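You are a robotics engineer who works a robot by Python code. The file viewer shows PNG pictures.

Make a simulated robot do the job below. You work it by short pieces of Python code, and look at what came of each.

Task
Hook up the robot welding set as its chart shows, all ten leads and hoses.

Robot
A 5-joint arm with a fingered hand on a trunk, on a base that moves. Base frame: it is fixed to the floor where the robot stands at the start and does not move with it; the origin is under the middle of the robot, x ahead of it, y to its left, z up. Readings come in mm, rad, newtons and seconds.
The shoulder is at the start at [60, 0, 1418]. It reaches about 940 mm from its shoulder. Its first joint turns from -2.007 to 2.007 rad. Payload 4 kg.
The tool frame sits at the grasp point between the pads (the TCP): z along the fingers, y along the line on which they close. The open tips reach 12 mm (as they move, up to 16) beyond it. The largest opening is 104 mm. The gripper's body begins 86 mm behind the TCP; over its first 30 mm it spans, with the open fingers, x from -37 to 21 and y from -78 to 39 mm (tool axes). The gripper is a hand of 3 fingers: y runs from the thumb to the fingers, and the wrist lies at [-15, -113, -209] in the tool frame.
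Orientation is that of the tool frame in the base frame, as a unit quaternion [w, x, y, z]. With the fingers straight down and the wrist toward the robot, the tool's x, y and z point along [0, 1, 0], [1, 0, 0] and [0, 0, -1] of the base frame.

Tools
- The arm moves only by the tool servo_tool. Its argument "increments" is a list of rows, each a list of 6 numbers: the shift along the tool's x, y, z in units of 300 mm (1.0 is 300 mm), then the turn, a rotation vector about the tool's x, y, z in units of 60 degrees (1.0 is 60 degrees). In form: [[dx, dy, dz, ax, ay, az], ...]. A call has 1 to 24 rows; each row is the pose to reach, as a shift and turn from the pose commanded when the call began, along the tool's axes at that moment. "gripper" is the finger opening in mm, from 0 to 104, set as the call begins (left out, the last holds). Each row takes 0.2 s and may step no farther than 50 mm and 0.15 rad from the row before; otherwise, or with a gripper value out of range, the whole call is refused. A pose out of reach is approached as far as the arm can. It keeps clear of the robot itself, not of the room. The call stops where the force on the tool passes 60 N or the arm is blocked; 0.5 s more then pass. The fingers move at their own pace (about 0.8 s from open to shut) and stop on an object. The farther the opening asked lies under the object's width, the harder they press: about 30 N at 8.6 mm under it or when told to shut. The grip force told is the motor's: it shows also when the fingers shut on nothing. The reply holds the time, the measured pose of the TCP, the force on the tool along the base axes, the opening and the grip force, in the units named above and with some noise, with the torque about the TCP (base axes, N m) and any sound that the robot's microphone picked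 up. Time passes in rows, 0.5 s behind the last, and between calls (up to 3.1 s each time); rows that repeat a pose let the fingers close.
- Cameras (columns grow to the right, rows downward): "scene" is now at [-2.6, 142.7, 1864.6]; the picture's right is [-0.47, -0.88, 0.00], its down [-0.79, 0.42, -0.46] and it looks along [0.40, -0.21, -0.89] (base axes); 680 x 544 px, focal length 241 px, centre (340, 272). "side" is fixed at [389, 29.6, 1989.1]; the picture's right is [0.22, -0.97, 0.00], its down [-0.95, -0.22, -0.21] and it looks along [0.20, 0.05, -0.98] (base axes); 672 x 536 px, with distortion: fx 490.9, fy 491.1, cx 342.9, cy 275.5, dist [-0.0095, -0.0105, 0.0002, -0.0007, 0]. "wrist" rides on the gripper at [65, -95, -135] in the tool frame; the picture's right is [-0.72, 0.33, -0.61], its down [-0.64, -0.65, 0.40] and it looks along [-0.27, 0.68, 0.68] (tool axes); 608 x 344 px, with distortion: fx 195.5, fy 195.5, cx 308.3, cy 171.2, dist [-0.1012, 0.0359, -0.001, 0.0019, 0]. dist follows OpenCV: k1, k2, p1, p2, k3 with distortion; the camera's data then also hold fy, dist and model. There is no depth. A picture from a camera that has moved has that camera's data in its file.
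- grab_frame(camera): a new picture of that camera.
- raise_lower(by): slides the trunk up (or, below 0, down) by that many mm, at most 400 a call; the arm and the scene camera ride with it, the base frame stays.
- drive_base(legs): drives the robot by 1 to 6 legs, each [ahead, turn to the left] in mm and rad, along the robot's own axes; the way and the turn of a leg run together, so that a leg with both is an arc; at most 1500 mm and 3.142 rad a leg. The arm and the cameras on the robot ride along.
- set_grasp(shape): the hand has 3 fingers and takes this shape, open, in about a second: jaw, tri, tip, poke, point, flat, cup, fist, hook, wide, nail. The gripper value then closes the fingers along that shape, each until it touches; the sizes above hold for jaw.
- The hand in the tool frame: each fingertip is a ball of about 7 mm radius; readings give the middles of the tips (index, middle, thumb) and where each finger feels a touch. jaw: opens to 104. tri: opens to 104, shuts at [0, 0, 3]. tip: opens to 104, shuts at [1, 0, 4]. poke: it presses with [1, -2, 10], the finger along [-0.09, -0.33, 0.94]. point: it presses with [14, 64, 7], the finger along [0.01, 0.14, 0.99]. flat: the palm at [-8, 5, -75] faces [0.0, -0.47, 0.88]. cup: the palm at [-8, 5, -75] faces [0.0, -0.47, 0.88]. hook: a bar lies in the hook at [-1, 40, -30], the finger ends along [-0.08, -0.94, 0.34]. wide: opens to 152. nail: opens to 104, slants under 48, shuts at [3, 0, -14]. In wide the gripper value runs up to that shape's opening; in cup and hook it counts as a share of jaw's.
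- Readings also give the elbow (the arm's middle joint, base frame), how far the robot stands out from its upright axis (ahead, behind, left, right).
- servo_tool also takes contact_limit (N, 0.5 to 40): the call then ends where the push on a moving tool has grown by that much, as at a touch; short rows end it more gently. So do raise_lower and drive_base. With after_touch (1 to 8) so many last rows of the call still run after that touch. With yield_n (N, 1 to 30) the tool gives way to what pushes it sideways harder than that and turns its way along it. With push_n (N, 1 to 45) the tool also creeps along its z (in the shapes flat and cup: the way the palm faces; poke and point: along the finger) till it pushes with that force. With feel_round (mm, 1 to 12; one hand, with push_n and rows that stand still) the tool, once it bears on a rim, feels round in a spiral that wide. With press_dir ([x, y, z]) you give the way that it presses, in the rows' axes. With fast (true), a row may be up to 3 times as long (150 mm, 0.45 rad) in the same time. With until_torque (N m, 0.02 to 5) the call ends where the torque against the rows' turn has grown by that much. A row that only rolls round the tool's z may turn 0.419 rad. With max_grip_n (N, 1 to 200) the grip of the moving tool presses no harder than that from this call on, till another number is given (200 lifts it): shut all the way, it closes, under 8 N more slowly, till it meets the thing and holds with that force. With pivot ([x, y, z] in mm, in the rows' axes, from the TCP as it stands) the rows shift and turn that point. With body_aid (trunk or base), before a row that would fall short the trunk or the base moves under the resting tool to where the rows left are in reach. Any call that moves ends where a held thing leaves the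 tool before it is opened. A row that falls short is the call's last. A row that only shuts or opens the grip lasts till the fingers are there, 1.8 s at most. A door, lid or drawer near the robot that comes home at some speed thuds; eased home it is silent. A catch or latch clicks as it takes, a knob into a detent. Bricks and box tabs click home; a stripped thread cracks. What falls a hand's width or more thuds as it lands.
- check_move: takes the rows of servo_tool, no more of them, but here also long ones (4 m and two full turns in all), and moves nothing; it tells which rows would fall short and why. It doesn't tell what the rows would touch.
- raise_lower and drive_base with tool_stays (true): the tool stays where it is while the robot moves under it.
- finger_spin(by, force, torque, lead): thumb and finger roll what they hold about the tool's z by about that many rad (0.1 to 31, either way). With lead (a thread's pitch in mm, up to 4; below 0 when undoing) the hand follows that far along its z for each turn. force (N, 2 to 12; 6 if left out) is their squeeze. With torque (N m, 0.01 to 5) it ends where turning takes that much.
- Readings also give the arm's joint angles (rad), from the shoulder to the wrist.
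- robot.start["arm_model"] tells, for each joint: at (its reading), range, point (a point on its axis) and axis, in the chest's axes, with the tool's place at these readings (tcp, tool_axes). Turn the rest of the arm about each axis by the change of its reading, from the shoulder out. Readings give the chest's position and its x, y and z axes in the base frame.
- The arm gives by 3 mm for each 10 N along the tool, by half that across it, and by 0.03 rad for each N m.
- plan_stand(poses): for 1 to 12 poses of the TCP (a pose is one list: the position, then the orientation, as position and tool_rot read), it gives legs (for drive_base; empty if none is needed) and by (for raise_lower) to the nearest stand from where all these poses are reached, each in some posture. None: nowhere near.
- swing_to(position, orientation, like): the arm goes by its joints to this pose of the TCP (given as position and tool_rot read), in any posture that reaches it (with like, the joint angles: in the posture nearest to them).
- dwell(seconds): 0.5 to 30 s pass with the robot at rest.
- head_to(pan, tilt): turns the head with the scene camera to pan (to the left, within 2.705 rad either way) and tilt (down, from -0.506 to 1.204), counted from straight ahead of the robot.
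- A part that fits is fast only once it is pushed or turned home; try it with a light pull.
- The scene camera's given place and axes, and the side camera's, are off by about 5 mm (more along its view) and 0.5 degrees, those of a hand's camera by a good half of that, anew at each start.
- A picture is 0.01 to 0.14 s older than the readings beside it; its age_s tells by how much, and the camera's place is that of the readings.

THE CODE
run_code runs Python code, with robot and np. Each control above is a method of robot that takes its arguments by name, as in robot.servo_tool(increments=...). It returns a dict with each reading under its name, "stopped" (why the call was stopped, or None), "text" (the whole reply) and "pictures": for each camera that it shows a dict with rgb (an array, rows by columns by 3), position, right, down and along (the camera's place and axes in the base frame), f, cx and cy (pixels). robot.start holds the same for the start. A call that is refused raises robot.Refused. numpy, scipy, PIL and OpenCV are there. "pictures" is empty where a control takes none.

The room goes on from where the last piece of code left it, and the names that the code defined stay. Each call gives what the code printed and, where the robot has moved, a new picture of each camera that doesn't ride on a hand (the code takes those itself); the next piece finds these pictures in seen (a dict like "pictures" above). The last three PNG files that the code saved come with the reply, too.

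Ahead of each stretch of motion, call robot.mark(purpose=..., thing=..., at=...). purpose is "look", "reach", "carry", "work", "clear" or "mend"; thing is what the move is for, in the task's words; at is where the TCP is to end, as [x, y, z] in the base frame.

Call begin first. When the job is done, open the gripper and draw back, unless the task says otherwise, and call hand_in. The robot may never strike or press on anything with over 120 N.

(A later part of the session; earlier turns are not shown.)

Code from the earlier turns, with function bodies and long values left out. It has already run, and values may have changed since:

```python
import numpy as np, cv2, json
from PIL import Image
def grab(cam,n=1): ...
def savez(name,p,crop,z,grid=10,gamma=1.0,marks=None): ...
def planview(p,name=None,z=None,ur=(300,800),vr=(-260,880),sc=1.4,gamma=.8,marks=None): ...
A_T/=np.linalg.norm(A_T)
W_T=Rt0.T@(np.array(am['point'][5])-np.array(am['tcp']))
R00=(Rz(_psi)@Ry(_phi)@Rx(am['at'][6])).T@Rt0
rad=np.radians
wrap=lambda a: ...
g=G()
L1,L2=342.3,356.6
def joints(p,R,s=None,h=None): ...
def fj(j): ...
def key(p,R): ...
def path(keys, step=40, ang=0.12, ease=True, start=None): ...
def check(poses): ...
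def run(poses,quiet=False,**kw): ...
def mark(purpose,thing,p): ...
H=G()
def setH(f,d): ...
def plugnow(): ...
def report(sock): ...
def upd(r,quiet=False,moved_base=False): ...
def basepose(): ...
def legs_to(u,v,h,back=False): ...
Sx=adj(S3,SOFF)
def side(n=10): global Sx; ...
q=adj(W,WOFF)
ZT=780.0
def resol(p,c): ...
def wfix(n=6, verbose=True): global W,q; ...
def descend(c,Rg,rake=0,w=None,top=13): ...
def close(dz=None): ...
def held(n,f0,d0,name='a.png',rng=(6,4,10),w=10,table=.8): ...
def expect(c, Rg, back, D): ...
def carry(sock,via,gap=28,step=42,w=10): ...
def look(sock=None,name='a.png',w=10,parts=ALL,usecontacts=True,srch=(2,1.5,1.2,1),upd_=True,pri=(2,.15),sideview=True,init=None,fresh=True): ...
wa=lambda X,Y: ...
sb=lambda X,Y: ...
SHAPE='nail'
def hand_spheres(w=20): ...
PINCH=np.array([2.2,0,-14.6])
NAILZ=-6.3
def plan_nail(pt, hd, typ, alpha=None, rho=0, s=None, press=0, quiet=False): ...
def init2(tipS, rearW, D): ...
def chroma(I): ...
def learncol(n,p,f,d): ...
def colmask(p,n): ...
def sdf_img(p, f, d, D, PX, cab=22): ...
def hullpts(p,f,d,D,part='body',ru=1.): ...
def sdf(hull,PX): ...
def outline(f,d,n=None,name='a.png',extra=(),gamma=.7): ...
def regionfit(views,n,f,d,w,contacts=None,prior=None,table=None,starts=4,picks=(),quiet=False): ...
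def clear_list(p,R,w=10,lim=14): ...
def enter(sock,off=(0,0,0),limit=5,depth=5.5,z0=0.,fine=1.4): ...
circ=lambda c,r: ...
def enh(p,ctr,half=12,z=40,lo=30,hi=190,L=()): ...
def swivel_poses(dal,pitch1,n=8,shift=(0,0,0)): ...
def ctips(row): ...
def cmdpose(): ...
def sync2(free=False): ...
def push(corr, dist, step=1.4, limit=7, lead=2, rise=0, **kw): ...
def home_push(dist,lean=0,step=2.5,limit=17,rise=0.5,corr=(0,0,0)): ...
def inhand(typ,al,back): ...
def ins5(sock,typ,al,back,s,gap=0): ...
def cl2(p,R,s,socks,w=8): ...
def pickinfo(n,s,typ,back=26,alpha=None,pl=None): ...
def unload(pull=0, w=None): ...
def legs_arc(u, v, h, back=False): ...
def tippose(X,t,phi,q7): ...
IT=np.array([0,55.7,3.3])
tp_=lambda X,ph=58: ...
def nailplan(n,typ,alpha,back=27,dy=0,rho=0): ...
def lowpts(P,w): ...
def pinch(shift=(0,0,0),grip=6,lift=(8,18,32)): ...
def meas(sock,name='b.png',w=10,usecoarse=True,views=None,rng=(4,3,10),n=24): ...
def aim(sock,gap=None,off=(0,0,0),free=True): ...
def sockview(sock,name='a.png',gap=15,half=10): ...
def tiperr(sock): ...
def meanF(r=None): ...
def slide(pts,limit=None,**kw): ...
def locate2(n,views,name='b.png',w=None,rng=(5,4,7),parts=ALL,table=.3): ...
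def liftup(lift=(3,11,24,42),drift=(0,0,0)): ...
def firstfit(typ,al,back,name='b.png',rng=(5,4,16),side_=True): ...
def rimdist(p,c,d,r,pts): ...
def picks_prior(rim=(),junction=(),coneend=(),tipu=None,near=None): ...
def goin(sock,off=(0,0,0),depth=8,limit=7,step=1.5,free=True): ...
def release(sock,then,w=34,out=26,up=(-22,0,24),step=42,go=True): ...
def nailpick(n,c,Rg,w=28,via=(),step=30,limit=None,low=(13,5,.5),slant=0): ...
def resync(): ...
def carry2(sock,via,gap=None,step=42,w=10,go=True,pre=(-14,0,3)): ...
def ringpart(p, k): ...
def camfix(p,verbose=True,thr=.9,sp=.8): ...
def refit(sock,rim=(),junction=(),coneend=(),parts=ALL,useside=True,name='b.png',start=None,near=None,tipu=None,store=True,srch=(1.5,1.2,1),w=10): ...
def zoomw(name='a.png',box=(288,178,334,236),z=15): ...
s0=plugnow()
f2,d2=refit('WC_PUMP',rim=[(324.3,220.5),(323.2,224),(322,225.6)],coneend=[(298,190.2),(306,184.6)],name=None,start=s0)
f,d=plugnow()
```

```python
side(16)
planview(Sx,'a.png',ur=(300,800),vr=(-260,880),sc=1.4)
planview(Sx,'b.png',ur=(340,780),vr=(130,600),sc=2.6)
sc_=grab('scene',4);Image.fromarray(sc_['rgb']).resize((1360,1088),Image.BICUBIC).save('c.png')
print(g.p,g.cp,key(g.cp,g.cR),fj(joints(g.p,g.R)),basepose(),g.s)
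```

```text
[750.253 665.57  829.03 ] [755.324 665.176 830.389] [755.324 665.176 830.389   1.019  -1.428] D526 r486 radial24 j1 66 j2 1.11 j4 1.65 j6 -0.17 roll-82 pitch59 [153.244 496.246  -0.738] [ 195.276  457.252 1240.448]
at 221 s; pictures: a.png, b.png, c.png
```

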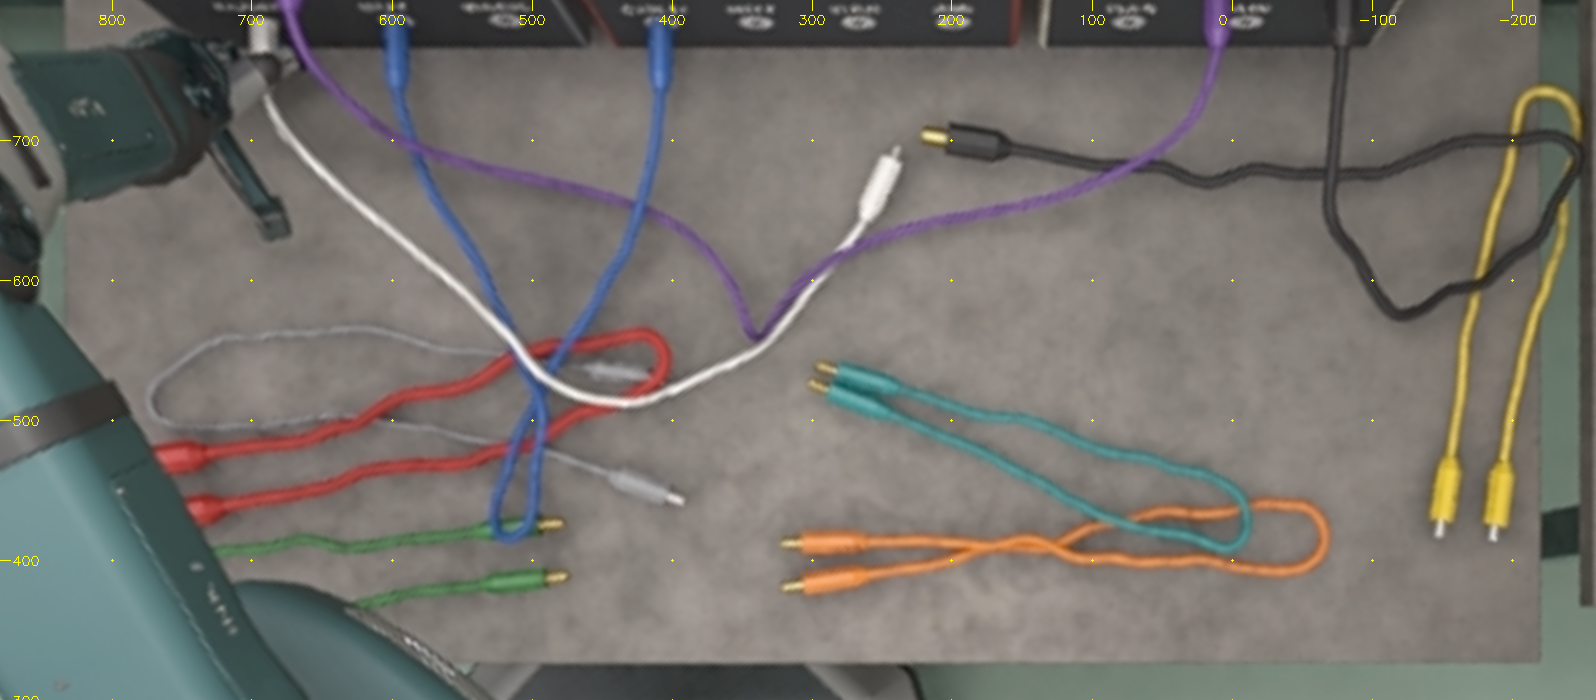

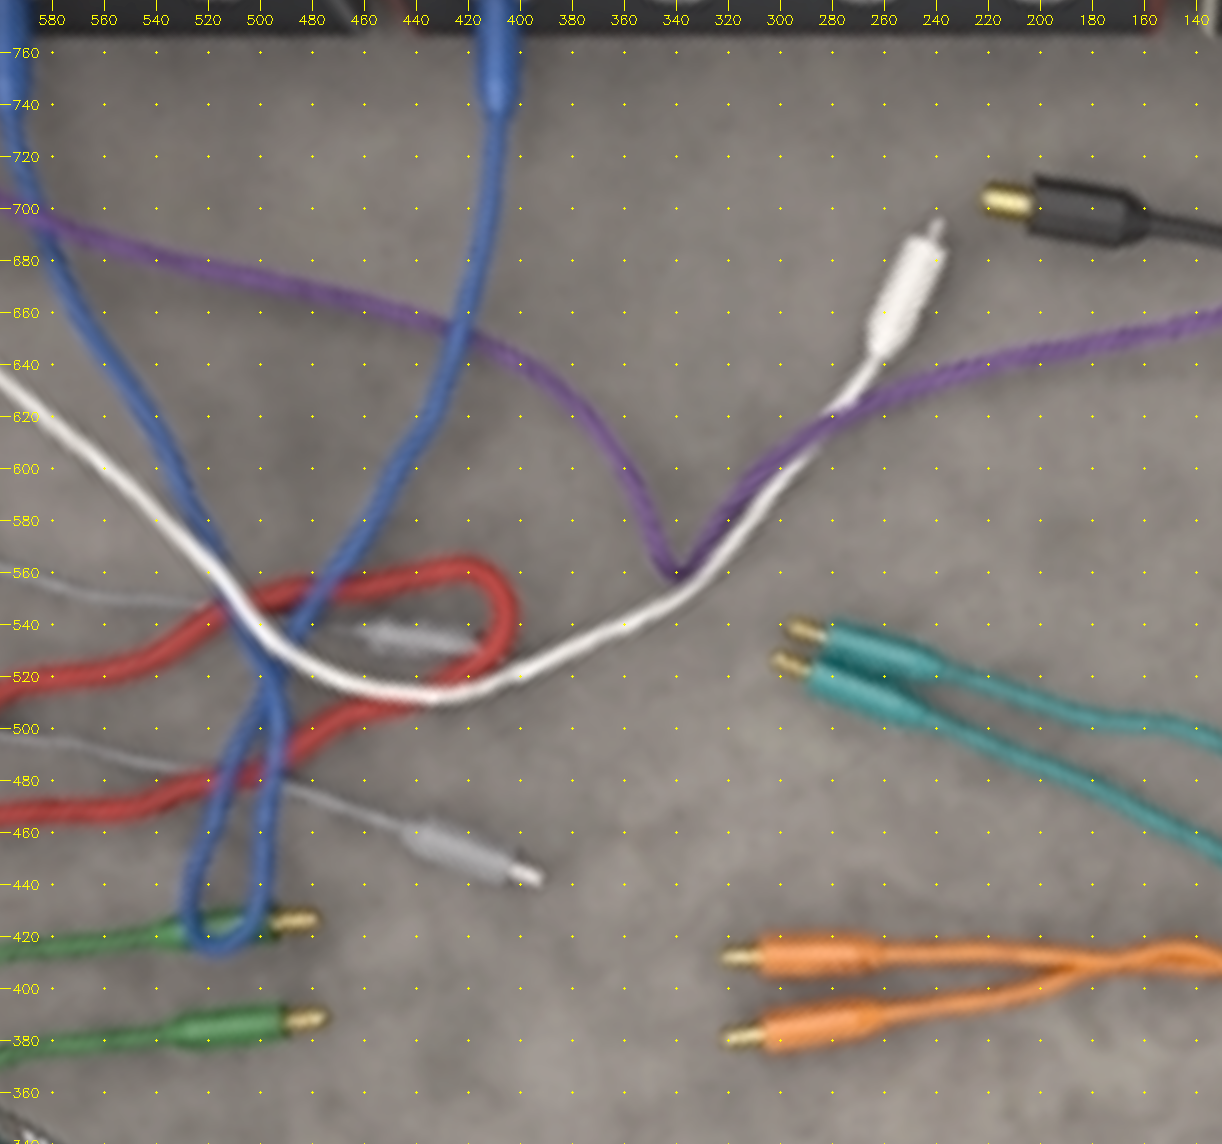

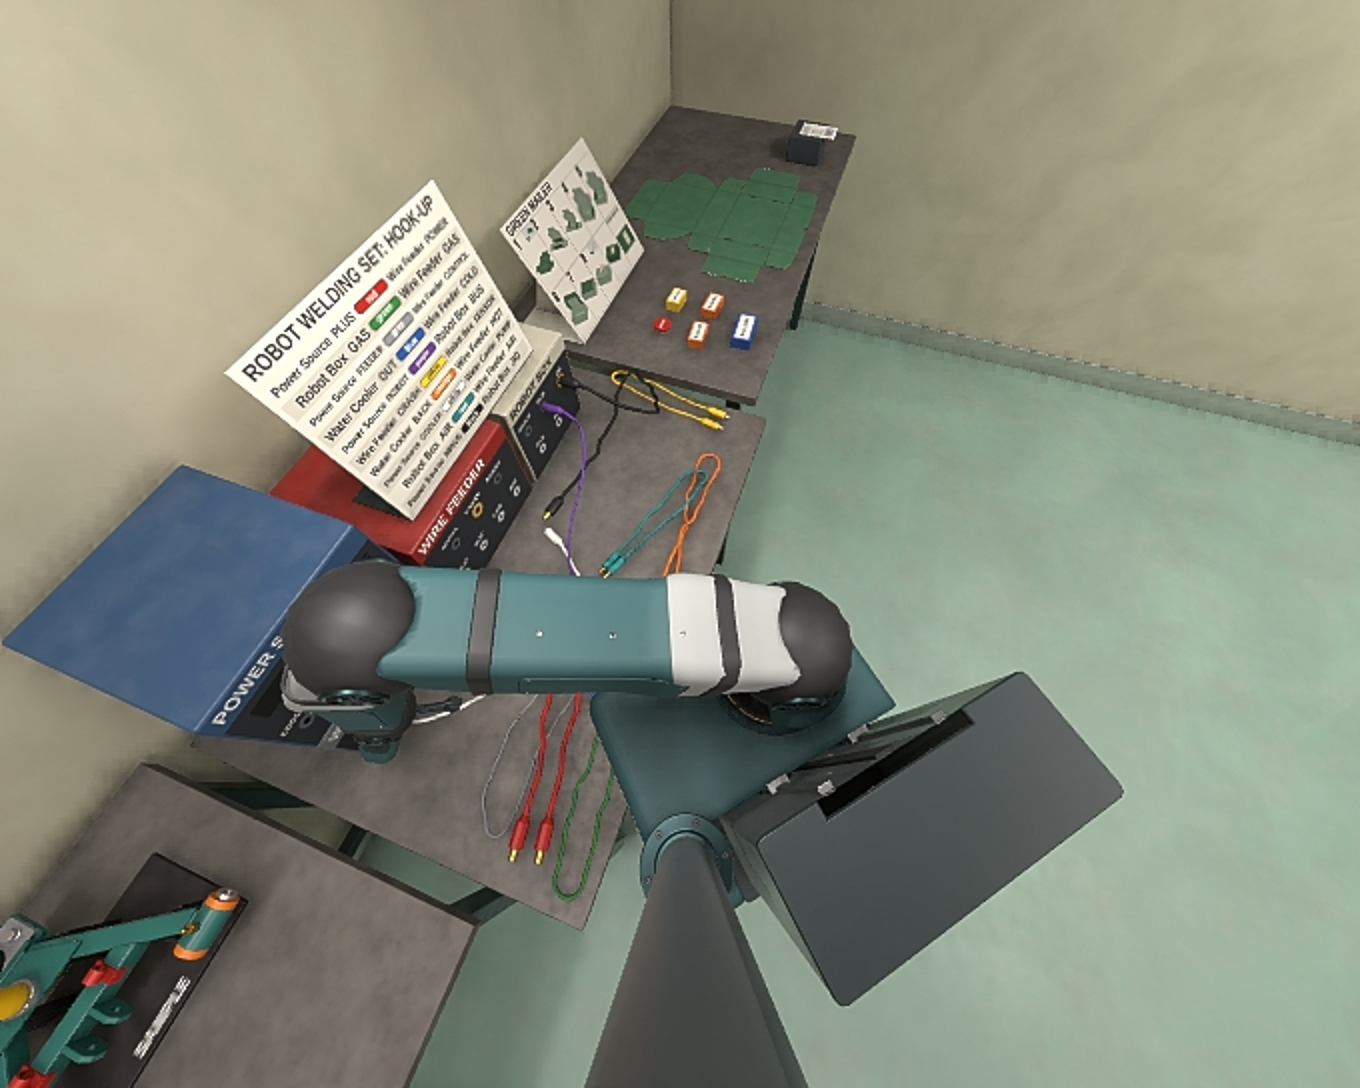

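```python
print(A_T,W_T,PINCH,NAILZ,IT,L1,L2,SHAPE)
print(R00.round(3))
for ph in (45,58,70,90):
    p_,R_=tippose(np.array([550,372,788.3]),IT,rad(ph),0);print(ph,'thumb h',(p_+R_@[0,-58,2])[2]-ZT,'z axis',R_[:,2].round(2),'wrist',(p_+R_@W_T).round(),fj(joints(p_,R_)))
for s in ([195,457,1240],[195,457,1310],[80,350,1240],[120,520,1240],[120,520,1300],[100,600,1240]):
    print(s)
    for hd in(-40,-25,-10,5):
        o=[]
        for typ in(-1,1):
            try:o.append(pickinfo('white1',np.array(s,float),typ,27,38,(520,335,hd)))
            except Exception as e:o.append('-')
        print('  ',hd,o)
    for typ in (-1,1):
        try:
            p_,R_=ins5('PS_COOLER',typ,35,27,s);print('   ins',typ,fj(joints(p_,R_,np.array(s,float))),cl2(p_,R_,np.array(s,float),['PS_ROBOT','WC_PUMP'])[:2])
        except Exception as e:print('   ins',typ,e)
```

```text
[0.    0.602 0.799] [ -15.112 -113.476 -209.211] [  2.2   0.  -14.6] -6.3 [ 0.  55.7  3.3] 342.3 356.6 nail
[[ 0.     0.602  0.799]
 [ 1.    -0.     0.   ]
 [ 0.     0.799 -0.602]]
45 thumb h -6.239124520766836 z axis [ 0.13 -0.04 -0.99] wrist [356. 411. 975.] D314 r167 radial-16 j1 26 j2 1.32 j4 2.43 j6 -1.39 roll-0 pitch45
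58 thumb h 19.50216110704696 z axis [-0.08  0.02 -1.  ] wrist [ 402.  399. 1015.] D311 r214 radial-16 j1 26 j2 1.12 j4 2.43 j6 -0.97 roll-0 pitch58
70 thumb h 42.78346503441742 z axis [-0.28  0.08 -0.96] wrist [ 450.  385. 1041.] D332 r265 radial-16 j1 26 j2 0.99 j4 2.37 j6 -0.57 roll-0 pitch70
90 thumb h 77.76260508515338 z axis [-0.58  0.16 -0.8 ] wrist [ 539.  359. 1060.] D400 r357 radial-16 j1 26 j2 0.94 j4 2.14 j6 0.07 roll-0 pitch90
[195, 457, 1240]
   -40 ['a38 t-28 D332 r167 psi-17 j6 -1.5 roll-52 cl176', '-']
   -25 ['a38 t-44 D331 r165 psi-18 j6 -1.5 roll-52 cl179', 'a38 t50 D341 r146 psi-26 j6 -1.6 roll52 cl220']
   -10 ['-', 'a38 t34 D342 r147 psi-27 j6 -1.6 roll52 cl224']
   5 ['-', 'a38 t17 D343 r149 psi-28 j6 -1.6 roll52 cl228']
   ins -1 D504 r501 radial27 j1 69 j2 0.78 j4 1.74 j6 0.07 roll-82 pitch59 (np.float64(17.75045998019434), {'PS_ROBOT': (68, 76), 'WC_PUMP': (131, 138)})
   ins 1 D465 r459 radial24 j1 66 j2 0.77 j4 1.90 j6 -0.05 roll140 pitch60 (np.float64(19.6424161972742), {'PS_ROBOT': (32, 33), 'WC_PUMP': (108, 114)})
[195, 457, 1310]
   -40 ['a38 t-28 D394 r167 psi-17 j6 -1.5 roll-52 cl176', '-']
   -25 ['a38 t-44 D393 r165 psi-18 j6 -1.5 roll-52 cl179', 'a38 t50 D406 r146 psi-26 j6 -1.5 roll52 cl220']
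   -10 ['-', 'a38 t34 D406 r147 psi-27 j6 -1.5 roll52 cl224']
   5 ['-', 'a38 t17 D407 r149 psi-28 j6 -1.5 roll52 cl228']
   ins -1 D517 r501 radial27 j1 69 j2 0.95 j4 1.69 j6 -0.04 roll-82 pitch59 (np.float64(17.75045998019434), {'PS_ROBOT': (68, 76), 'WC_PUMP': (131, 138)})
   ins 1 D482 r459 radial24 j1 66 j2 0.95 j4 1.83 j6 -0.16 roll140 pitch60 (np.float64(19.6424161972742), {'PS_ROBOT': (32, 33), 'WC_PUMP': (108, 114)})
[80, 350, 1240]
   -40 ['a38 t-9 D390 r264 psi2 j6 -1.2 roll-52 cl189', '-']
   -25 ['a38 t-25 D388 r260 psi1 j6 -1.2 roll-52 cl192', '-']
   -10 ['a38 t-41 D386 r258 psi0 j6 -1.2 roll-52 cl194', 'a38 t55 D391 r240 psi-6 j6 -1.3 roll52 cl213']
   5 ['a38 t-57 D386 r258 psi-1 j6 -1.2 roll-52 cl194', 'a38 t39 D391 r240 psi-7 j6 -1.3 roll52 cl216']
   ins -1 D652 r650 radial30 j1 72 j2 1.17 j4 0.95 j6 0.46 roll-79 pitch58 (np.float64(17.71812432607233), {'PS_ROBOT': (67, 75), 'WC_PUMP': (132, 139)})
   ins 1 D611 r605 radial28 j1 70 j2 1.08 j4 1.23 j6 0.29 roll145 pitch59 (np.float64(19.641791594674487), {'PS_ROBOT': (31, 31), 'WC_PUMP': (106, 112)})
[120, 520, 1240]
   -40 ['a38 t-33 D387 r260 psi-22 j6 -1.2 roll-52 cl173', '-']
   -25 ['a38 t-49 D386 r259 psi-23 j6 -1.2 roll-52 cl177', 'a38 t47 D391 r240 psi-29 j6 -1.3 roll52 cl221']
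   -10 ['-', 'a38 t31 D392 r241 psi-30 j6 -1.3 roll52 cl226']
   5 ['-', 'a38 t15 D393 r244 psi-31 j6 -1.3 roll52 cl229']
   ins -1 D555 r553 radial19 j1 61 j2 0.89 j4 1.52 j6 0.23 roll-91 pitch61 (np.float64(17.80727590550301), {'PS_ROBOT': (70, 78), 'WC_PUMP': (130, 137)})
   ins 1 D519 r513 radial16 j1 58 j2 0.85 j4 1.68 j6 0.11 roll130 pitch62 (np.float64(19.64349500129174), {'PS_ROBOT': (33, 36), 'WC_PUMP': (112, 118)})
[120, 520, 1300]
   -40 ['a38 t-33 D433 r260 psi-22 j6 -1.2 roll-52 cl173', '-']
   -25 ['a38 t-49 D433 r259 psi-23 j6 -1.2 roll-52 cl177', 'a38 t47 D440 r240 psi-29 j6 -1.3 roll52 cl221']
   -10 ['-', 'a38 t31 D440 r241 psi-30 j6 -1.3 roll52 cl226']
   5 ['-', 'a38 t15 D442 r244 psi-31 j6 -1.3 roll52 cl229']
   ins -1 D564 r553 radial19 j1 61 j2 1.02 j4 1.48 j6 0.14 roll-91 pitch61 (np.float64(17.80727590550301), {'PS_ROBOT': (70, 78), 'WC_PUMP': (130, 137)})
   ins 1 D531 r513 radial16 j1 58 j2 0.99 j4 1.63 j6 0.02 roll130 pitch62 (np.float64(19.64349500129174), {'PS_ROBOT': (33, 36), 'WC_PUMP': (112, 118)})
[100, 600, 1240]
   -40 ['a38 t-41 D426 r315 psi-31 j6 -1.1 roll-52 cl169', 'a38 t55 D428 r296 psi-36 j6 -1.1 roll52 cl218']
   -25 ['a38 t-57 D426 r315 psi-31 j6 -1.1 roll-52 cl173', 'a38 t39 D428 r296 psi-37 j6 -1.1 roll52 cl224']
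   -10 ['-', 'a38 t23 D429 r298 psi-37 j6 -1.1 roll52 cl227']
   5 ['-', 'a38 t8 D432 r302 psi-38 j6 -1.1 roll52 cl229']
   ins -1 D557 r554 radial12 j1 54 j2 0.89 j4 1.51 j6 0.25 roll-100 pitch62 (np.float64(17.833379632618996), {'PS_ROBOT': (72, 80), 'WC_PUMP': (129, 136)})
   ins 1 D524 r519 radial8 j1 50 j2 0.86 j4 1.66 j6 0.14 roll122 pitch62 (np.float64(19.64435457165871), {'PS_ROBOT': (34, 37), 'WC_PUMP': (114, 119)})
at 221 s; pictures: none, as the robot has not moved
```

```python
ok=release('WC_PUMP',then=[np.r_[650,625,890,rad(64),rad(-65)],np.r_[595,520,915,rad(70),rad(-25)],np.r_[590,420,895,rad(70),0]],w=30)
if ok:
    L=legs_to(36,353,-30);print(L)
    mark('reach','white lead',np.array([480,372,895.]))
    r=robot.drive_base(legs=L);upd(r,moved_base=True);print(basepose(),g.s)
    wfix();sync2(True);print(g.p,fj(joints(g.p,g.R)))
    side(16);planview(Sx,'a.png',ur=(300,800),vr=(-260,880),sc=1.4)
    savez('b.png',q,(0,0,608,344),2.5,gamma=.8)
```

```text
23 {} every row is in reach

  unloaded F [-1.4  1.3 -2.7]
t 227.1 p [589.3 417.  895.6] F [-0.4  0.6 -0.5] open 30.6 grip 0.0 stop None [] touch [None, None, None]
   off [-0.7 -3.   0.6] [-0.27 -0.02 -0.11]
[[0, -1.518950695724297], [185.10971363341292, 0], [0, 1.7331074260980985]]
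t 234.6 p [262.5  67.1 893. ] F [-0.5 -0.3  0.5] open 30.6 grip 0.1 stop stopped in leg 1: the robot was blocked (the scanner: something stands in the base's way); the commanded pose is now the measured one ['stops so far: 1'] touch [None, None, None]
[152.213 495.068  -1.87 ] [ 133.158  440.745 1239.   ]
camfix: no landmarks
[262.507  66.062 893.16 ] D367 r349 radial-73 j1 34 j2 0.72 j4 2.25 j6 -0.18 roll-0 pitch70
at 235 s; pictures: scene, side, a.png, b.png
```

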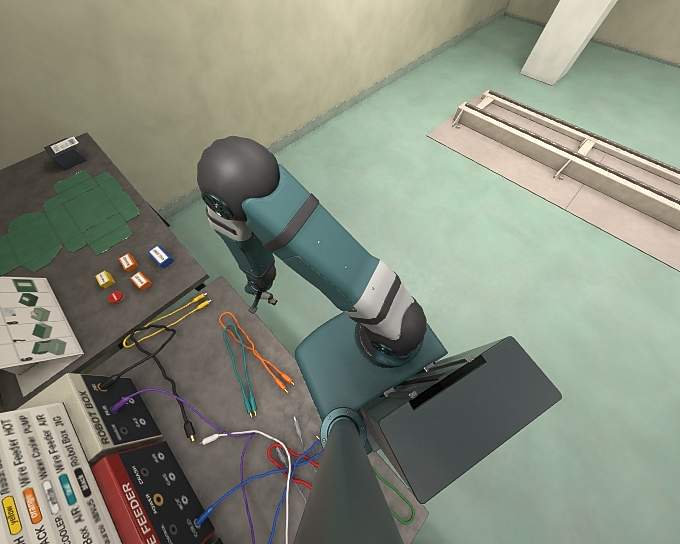

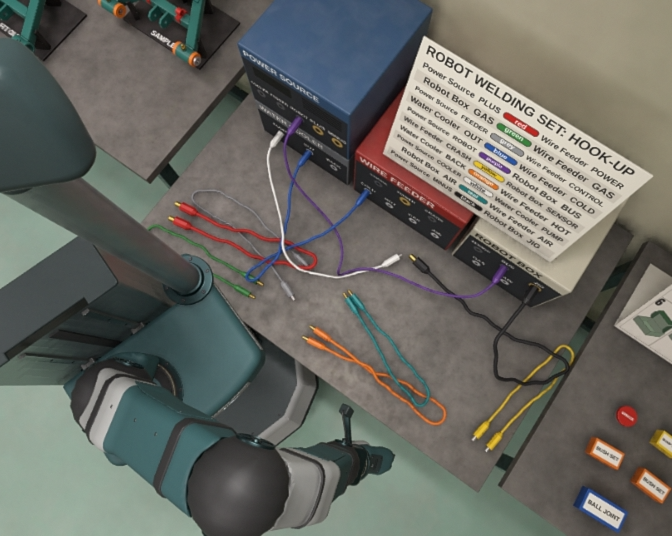

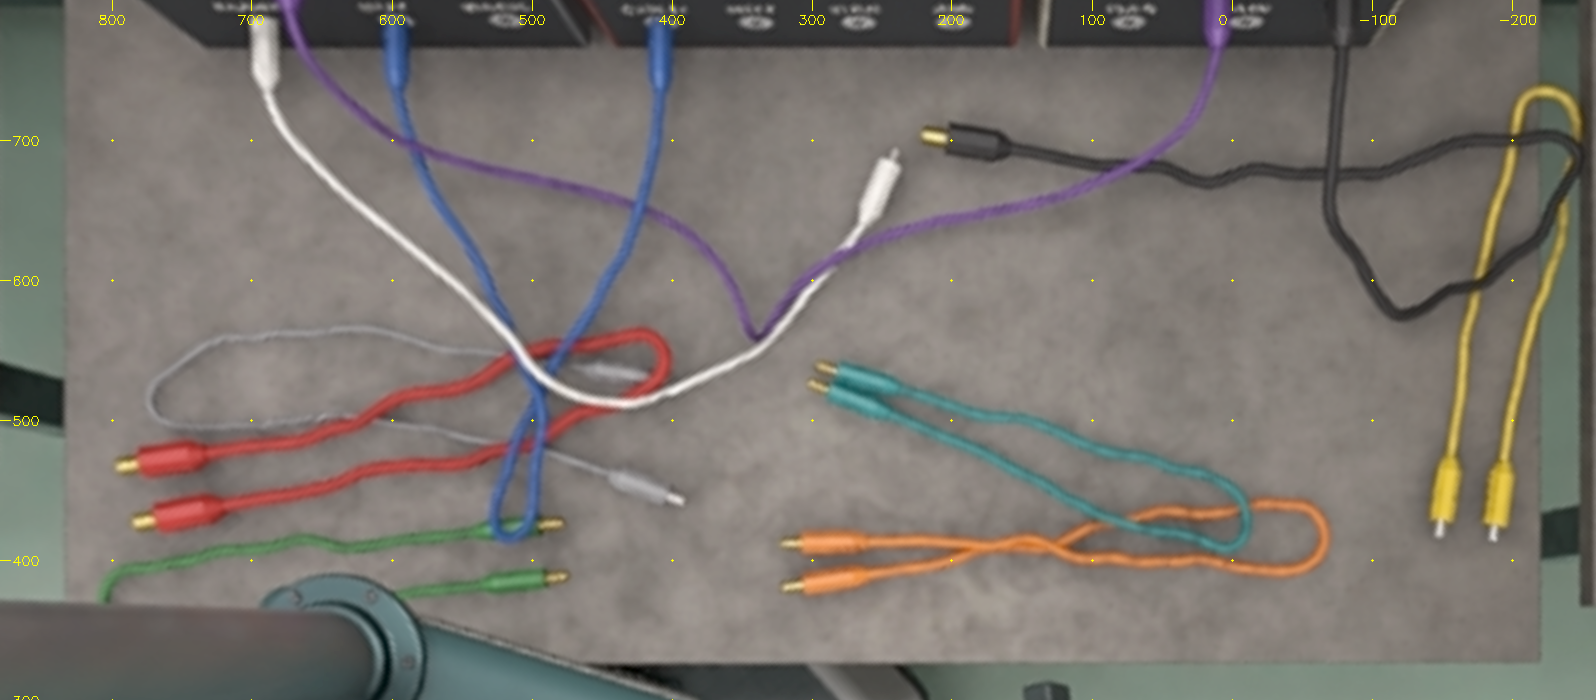

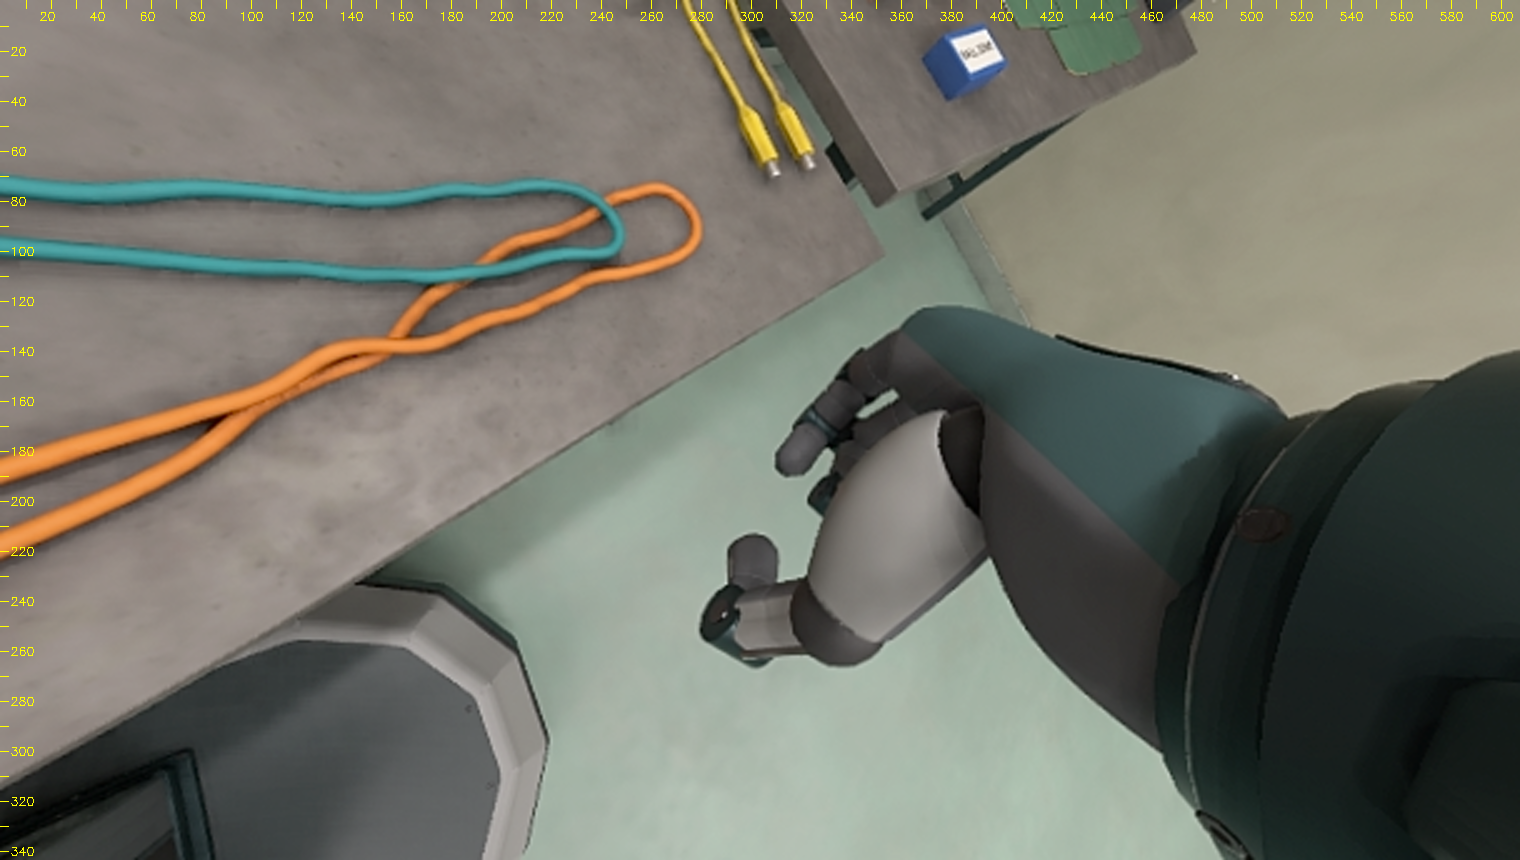

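```python
b=basepose();tgt=np.array([42,350.]);dv=tgt-b[:2];a=np.arctan2(dv[1],dv[0]);t=2*wrap(a-b[2]);C=np.linalg.norm(dv);Lg=C*(t/2)/np.sin(t/2)
L=[[float(Lg),float(t)],[0,float(wrap(rad(-30)-b[2]-t))]];print(L)
mark('reach','white lead',np.array([490,372,895.]))
r=robot.drive_base(legs=L);upd(r,moved_base=True);print(basepose(),g.s)
wfix();sync2(True);print(g.p,fj(joints(g.p,g.R)))
side(16);planview(Sx,'a.png',ur=(300,800),vr=(-260,880),sc=1.4)
savez('b.png',q,(0,0,608,344),2.5,gamma=.8)
```

```text
[[185.9757717055646, -0.7014889425470612], [0, 2.047645672920863]]
t 241.9 p [485.8 379.9 893.2] F [-0.2  0.3  0.9] open 30.6 grip 0.1 stop None ['stops so far: 1'] touch [None, None, None]
[ 47.078 357.207  -0.504] [  94.161  328.131 1240.006]
camfix rings 4 (0 part) labels 8 [ 1.02 -0.63 -0.91] sd [0.31 0.3  0.26] max res 0.6
[486.334 379.911 894.599] D365 r348 radial5 j1 34 j2 0.72 j4 2.26 j6 -0.18 roll-1 pitch70
at 242 s; pictures: scene, side, a.png, b.png
```

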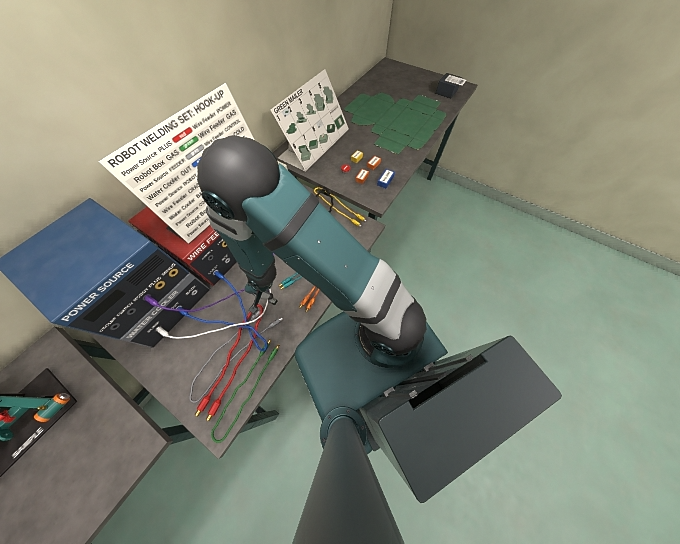

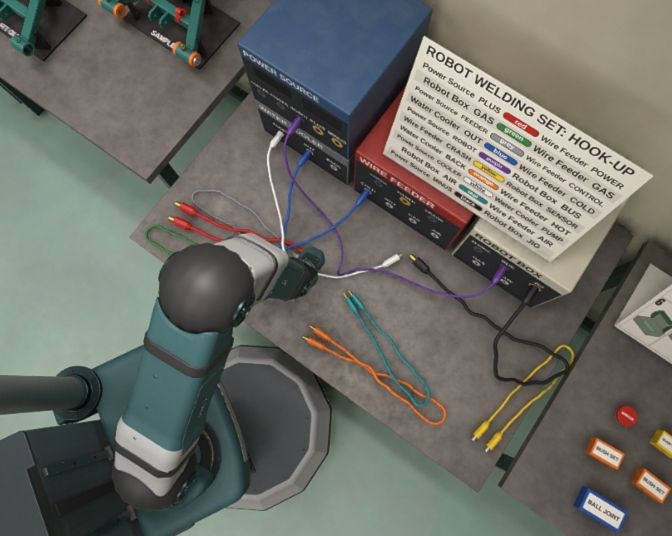

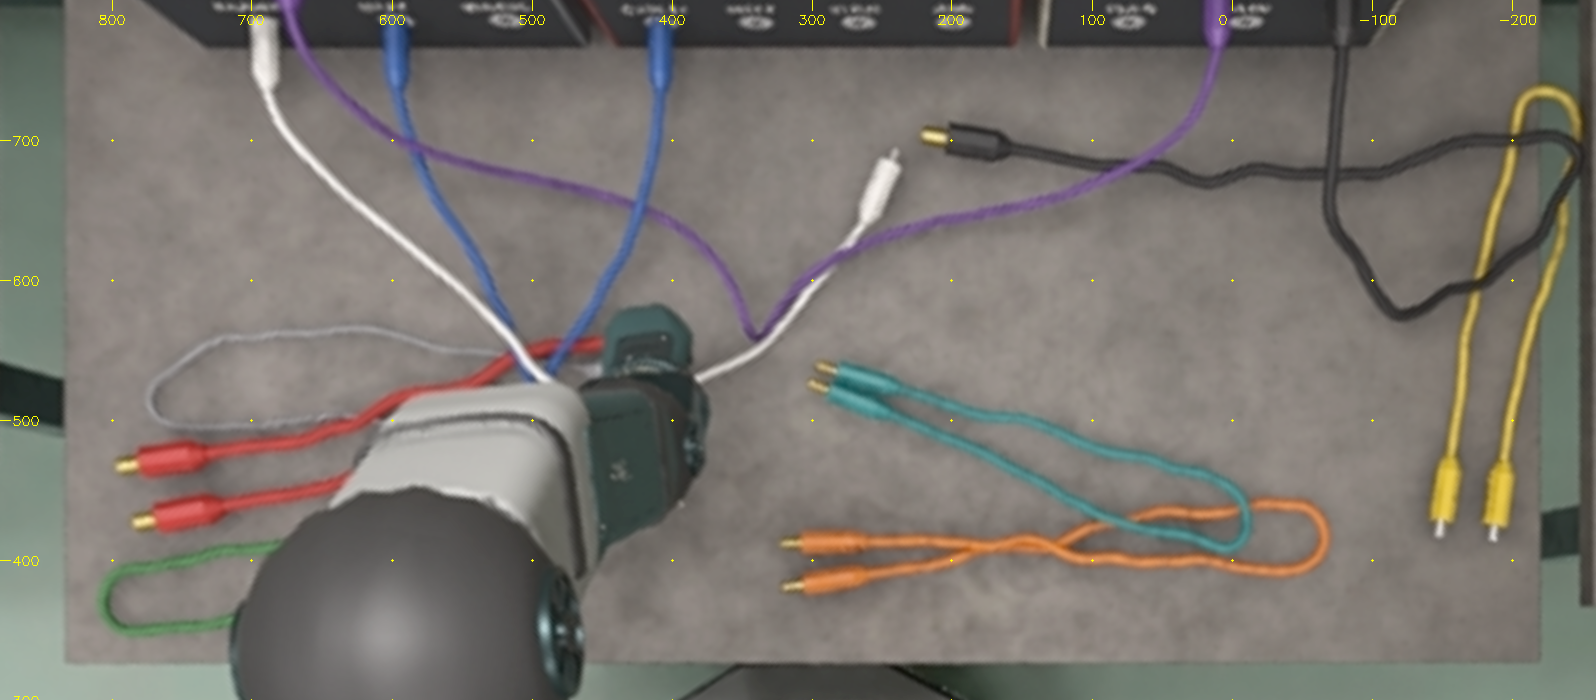

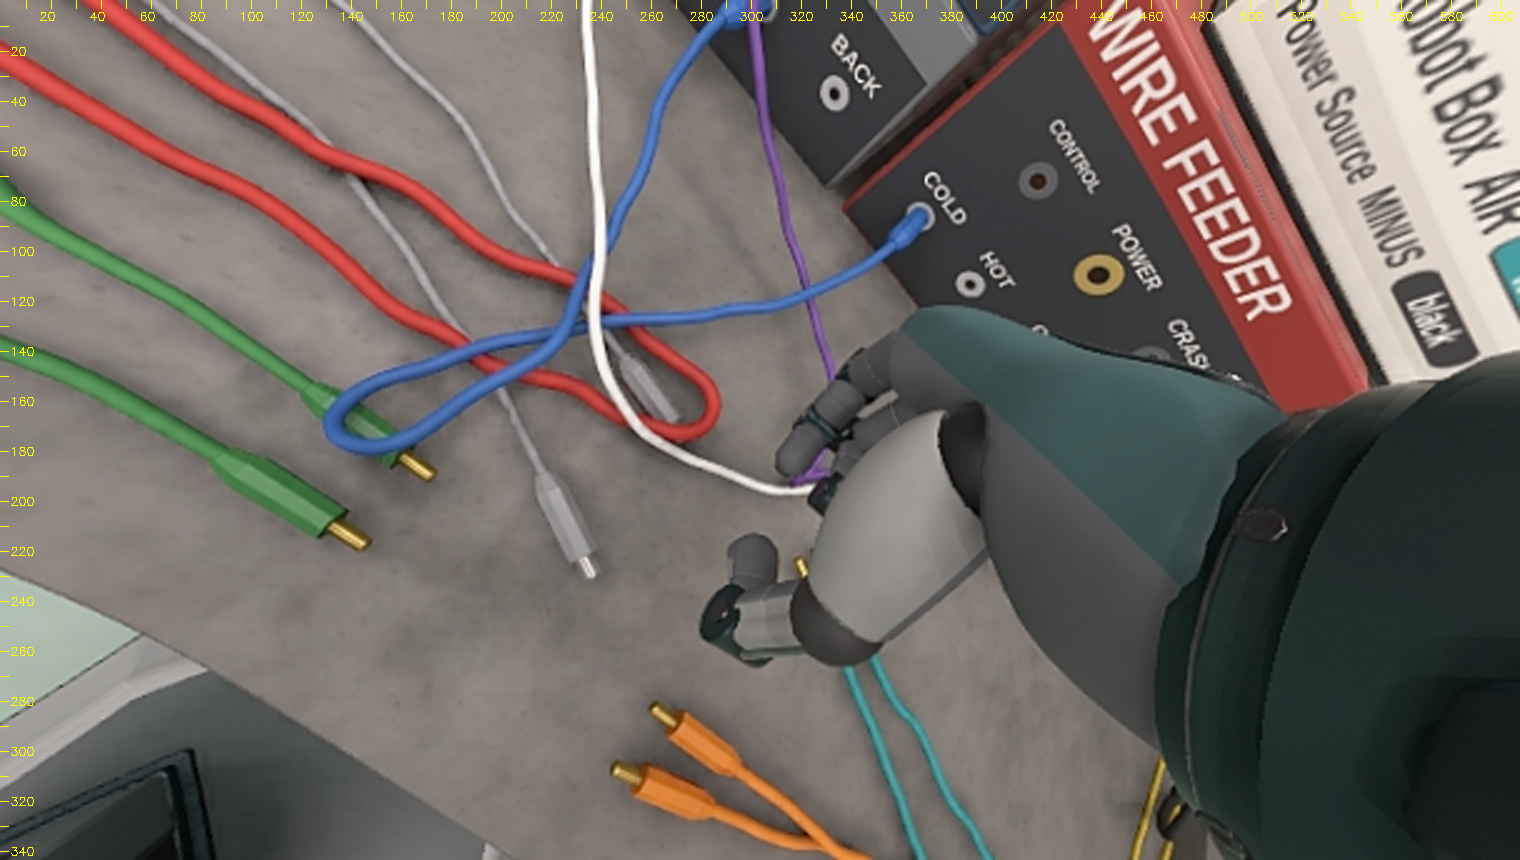

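```python
def tkey(X,phi,q7=0,t=None):
    p_,R_=tippose(np.array(X,float),IT if t is None else t,rad(phi),rad(q7));return np.r_[p_,rad(phi),rad(q7)]
ks=[tkey((555,372,835),71),tkey((557,371,800),72),tkey((554,370,789.5),72.5)]
P1=path(ks,step=30)
k2=[tkey((540,369,788.3),74),tkey((490,366,788.3),80),tkey((440,365,788.3),87),tkey((420,367,788.3),90)]
P2=path(k2,step=16,start=ks[-1])
P=P1+P2;print(len(P1),len(P2),check(P)[:200],[round(joints(*x)['D']) for x in P])
print([round((p_+R_@IT)[2],1) for p_,R_ in P])
if check(P).startswith('every'):
    mark('reach','white lead',P1[-1][0]);run(P1,gripper=100);print(g.r['fingertips'])
    wfix();resync();print('tip',(g.p+g.R@IT).round(1));side(10)
    savez('b.png',q,(150,60,450,300),4,gamma=.8);planview(Sx,'a.png',ur=(340,780),vr=(130,600),sc=2.6)
```

```text
5 10 every row is in reach
fingertips at the last pose, as now bent (base frame): [[513.0, 188.0, 822.0], [508.0, 178.0, 864.0], [479.0, 199.0, 850.0]] [376, 393, 407, 418, 420, 416, 409, 401, 394, 388, 382, 377, 372, 369, 368]
[np.float64(864.2), np.float64(841.7), np.float64(816.9), np.float64(798.0), np.float64(789.5), np.float64(788.8), np.float64(787.8), np.float64(787.8), np.float64(788.2), np.float64(788.3), np.float64(788.3), np.float64(788.3), np.float64(788.3), np.float64(788.3), np.float64(788.3)]
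t 243.4 p [501.9 368.5 812.1] F [-0.3 -0.4  0.1] open 95.5 grip 0.0 stop None ['stops so far: 1'] touch [None, None, None]
   off [-0.8  1.5  0.9] [-0.05 -0.33  0.28]
[[0.1, 54.8, 3.8], [-8.7, -4.0, -47.8], [0.5, -58.0, 2.1]]
camfix rings 4 (0 part) labels 5 [0.17 0.28 0.74] sd [0.29 0.33 0.28] max res 0.6
tip [553.5 371.2 790.1]
at 243 s; pictures: scene, side, b.png, a.png
```

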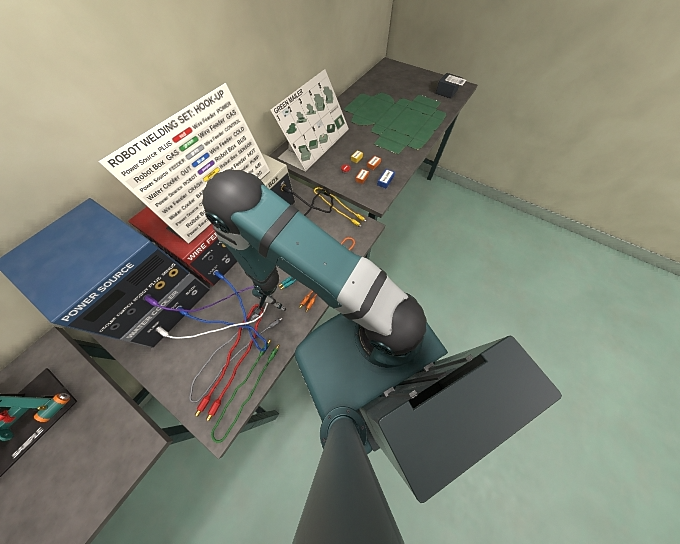

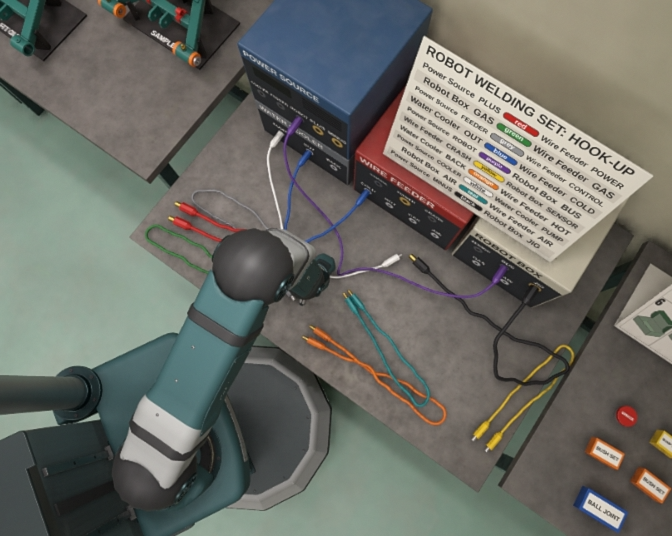

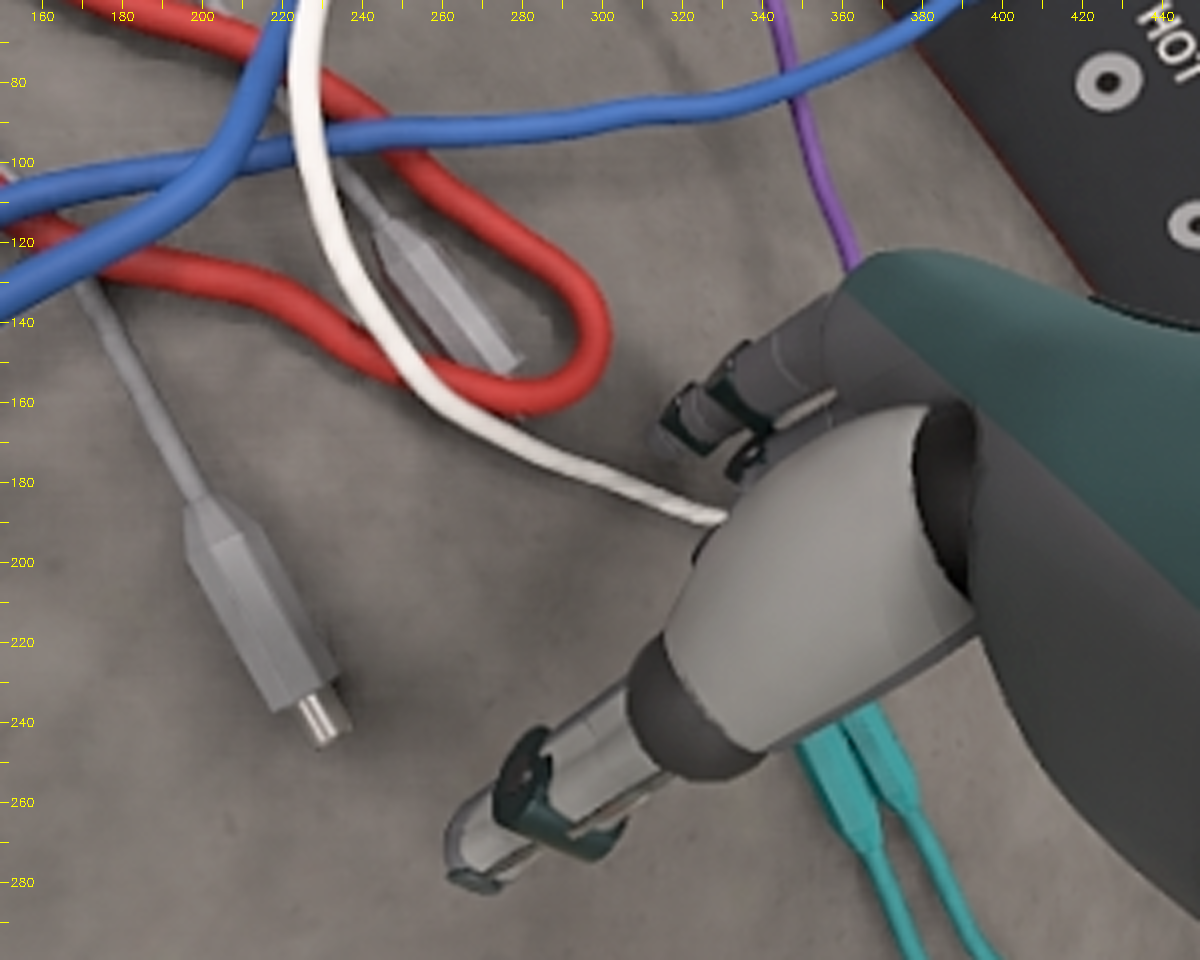

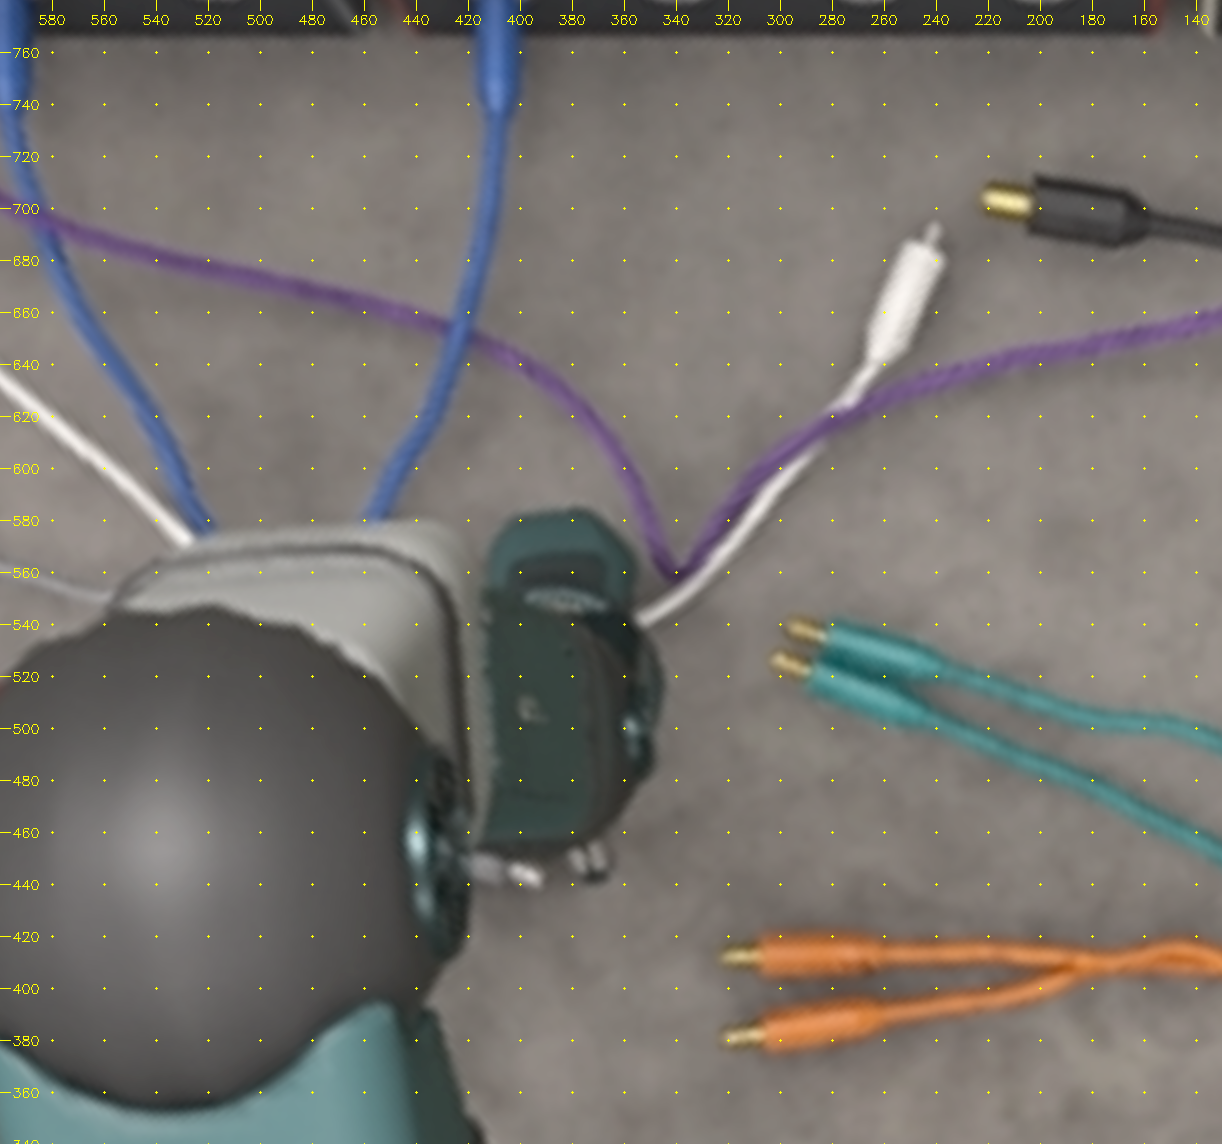

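```python
k2=[tkey((545,370,788.3),73.5),tkey((490,366,788.3),80),tkey((440,365,788.3),87),tkey((415,367,788.3),90)]
P2=path(k2,step=16)
mark('work','white lead',P2[-1][0]);run(P2)
wfix();resync();print('tip',(g.p+g.R@IT).round(1));side(10)
savez('b.png',q,(100,0,500,344),3,gamma=.8);planview(Sx,'a.png',ur=(340,780),vr=(130,600),sc=2.6)
```

```text
t 246.0 p [376.2 363.6 825.6] F [3.9 1.8 0.9] open 102.3 grip 0.1 stop None ['stops so far: 1'] touch [None, None, None]
   off [ 3.6 -0.2  1.1] [-0.07 -0.76  0.39]
camfix: no landmarks
tip [419.5 366.5 789.7]
at 246 s; pictures: scene, side, b.png, a.png
```

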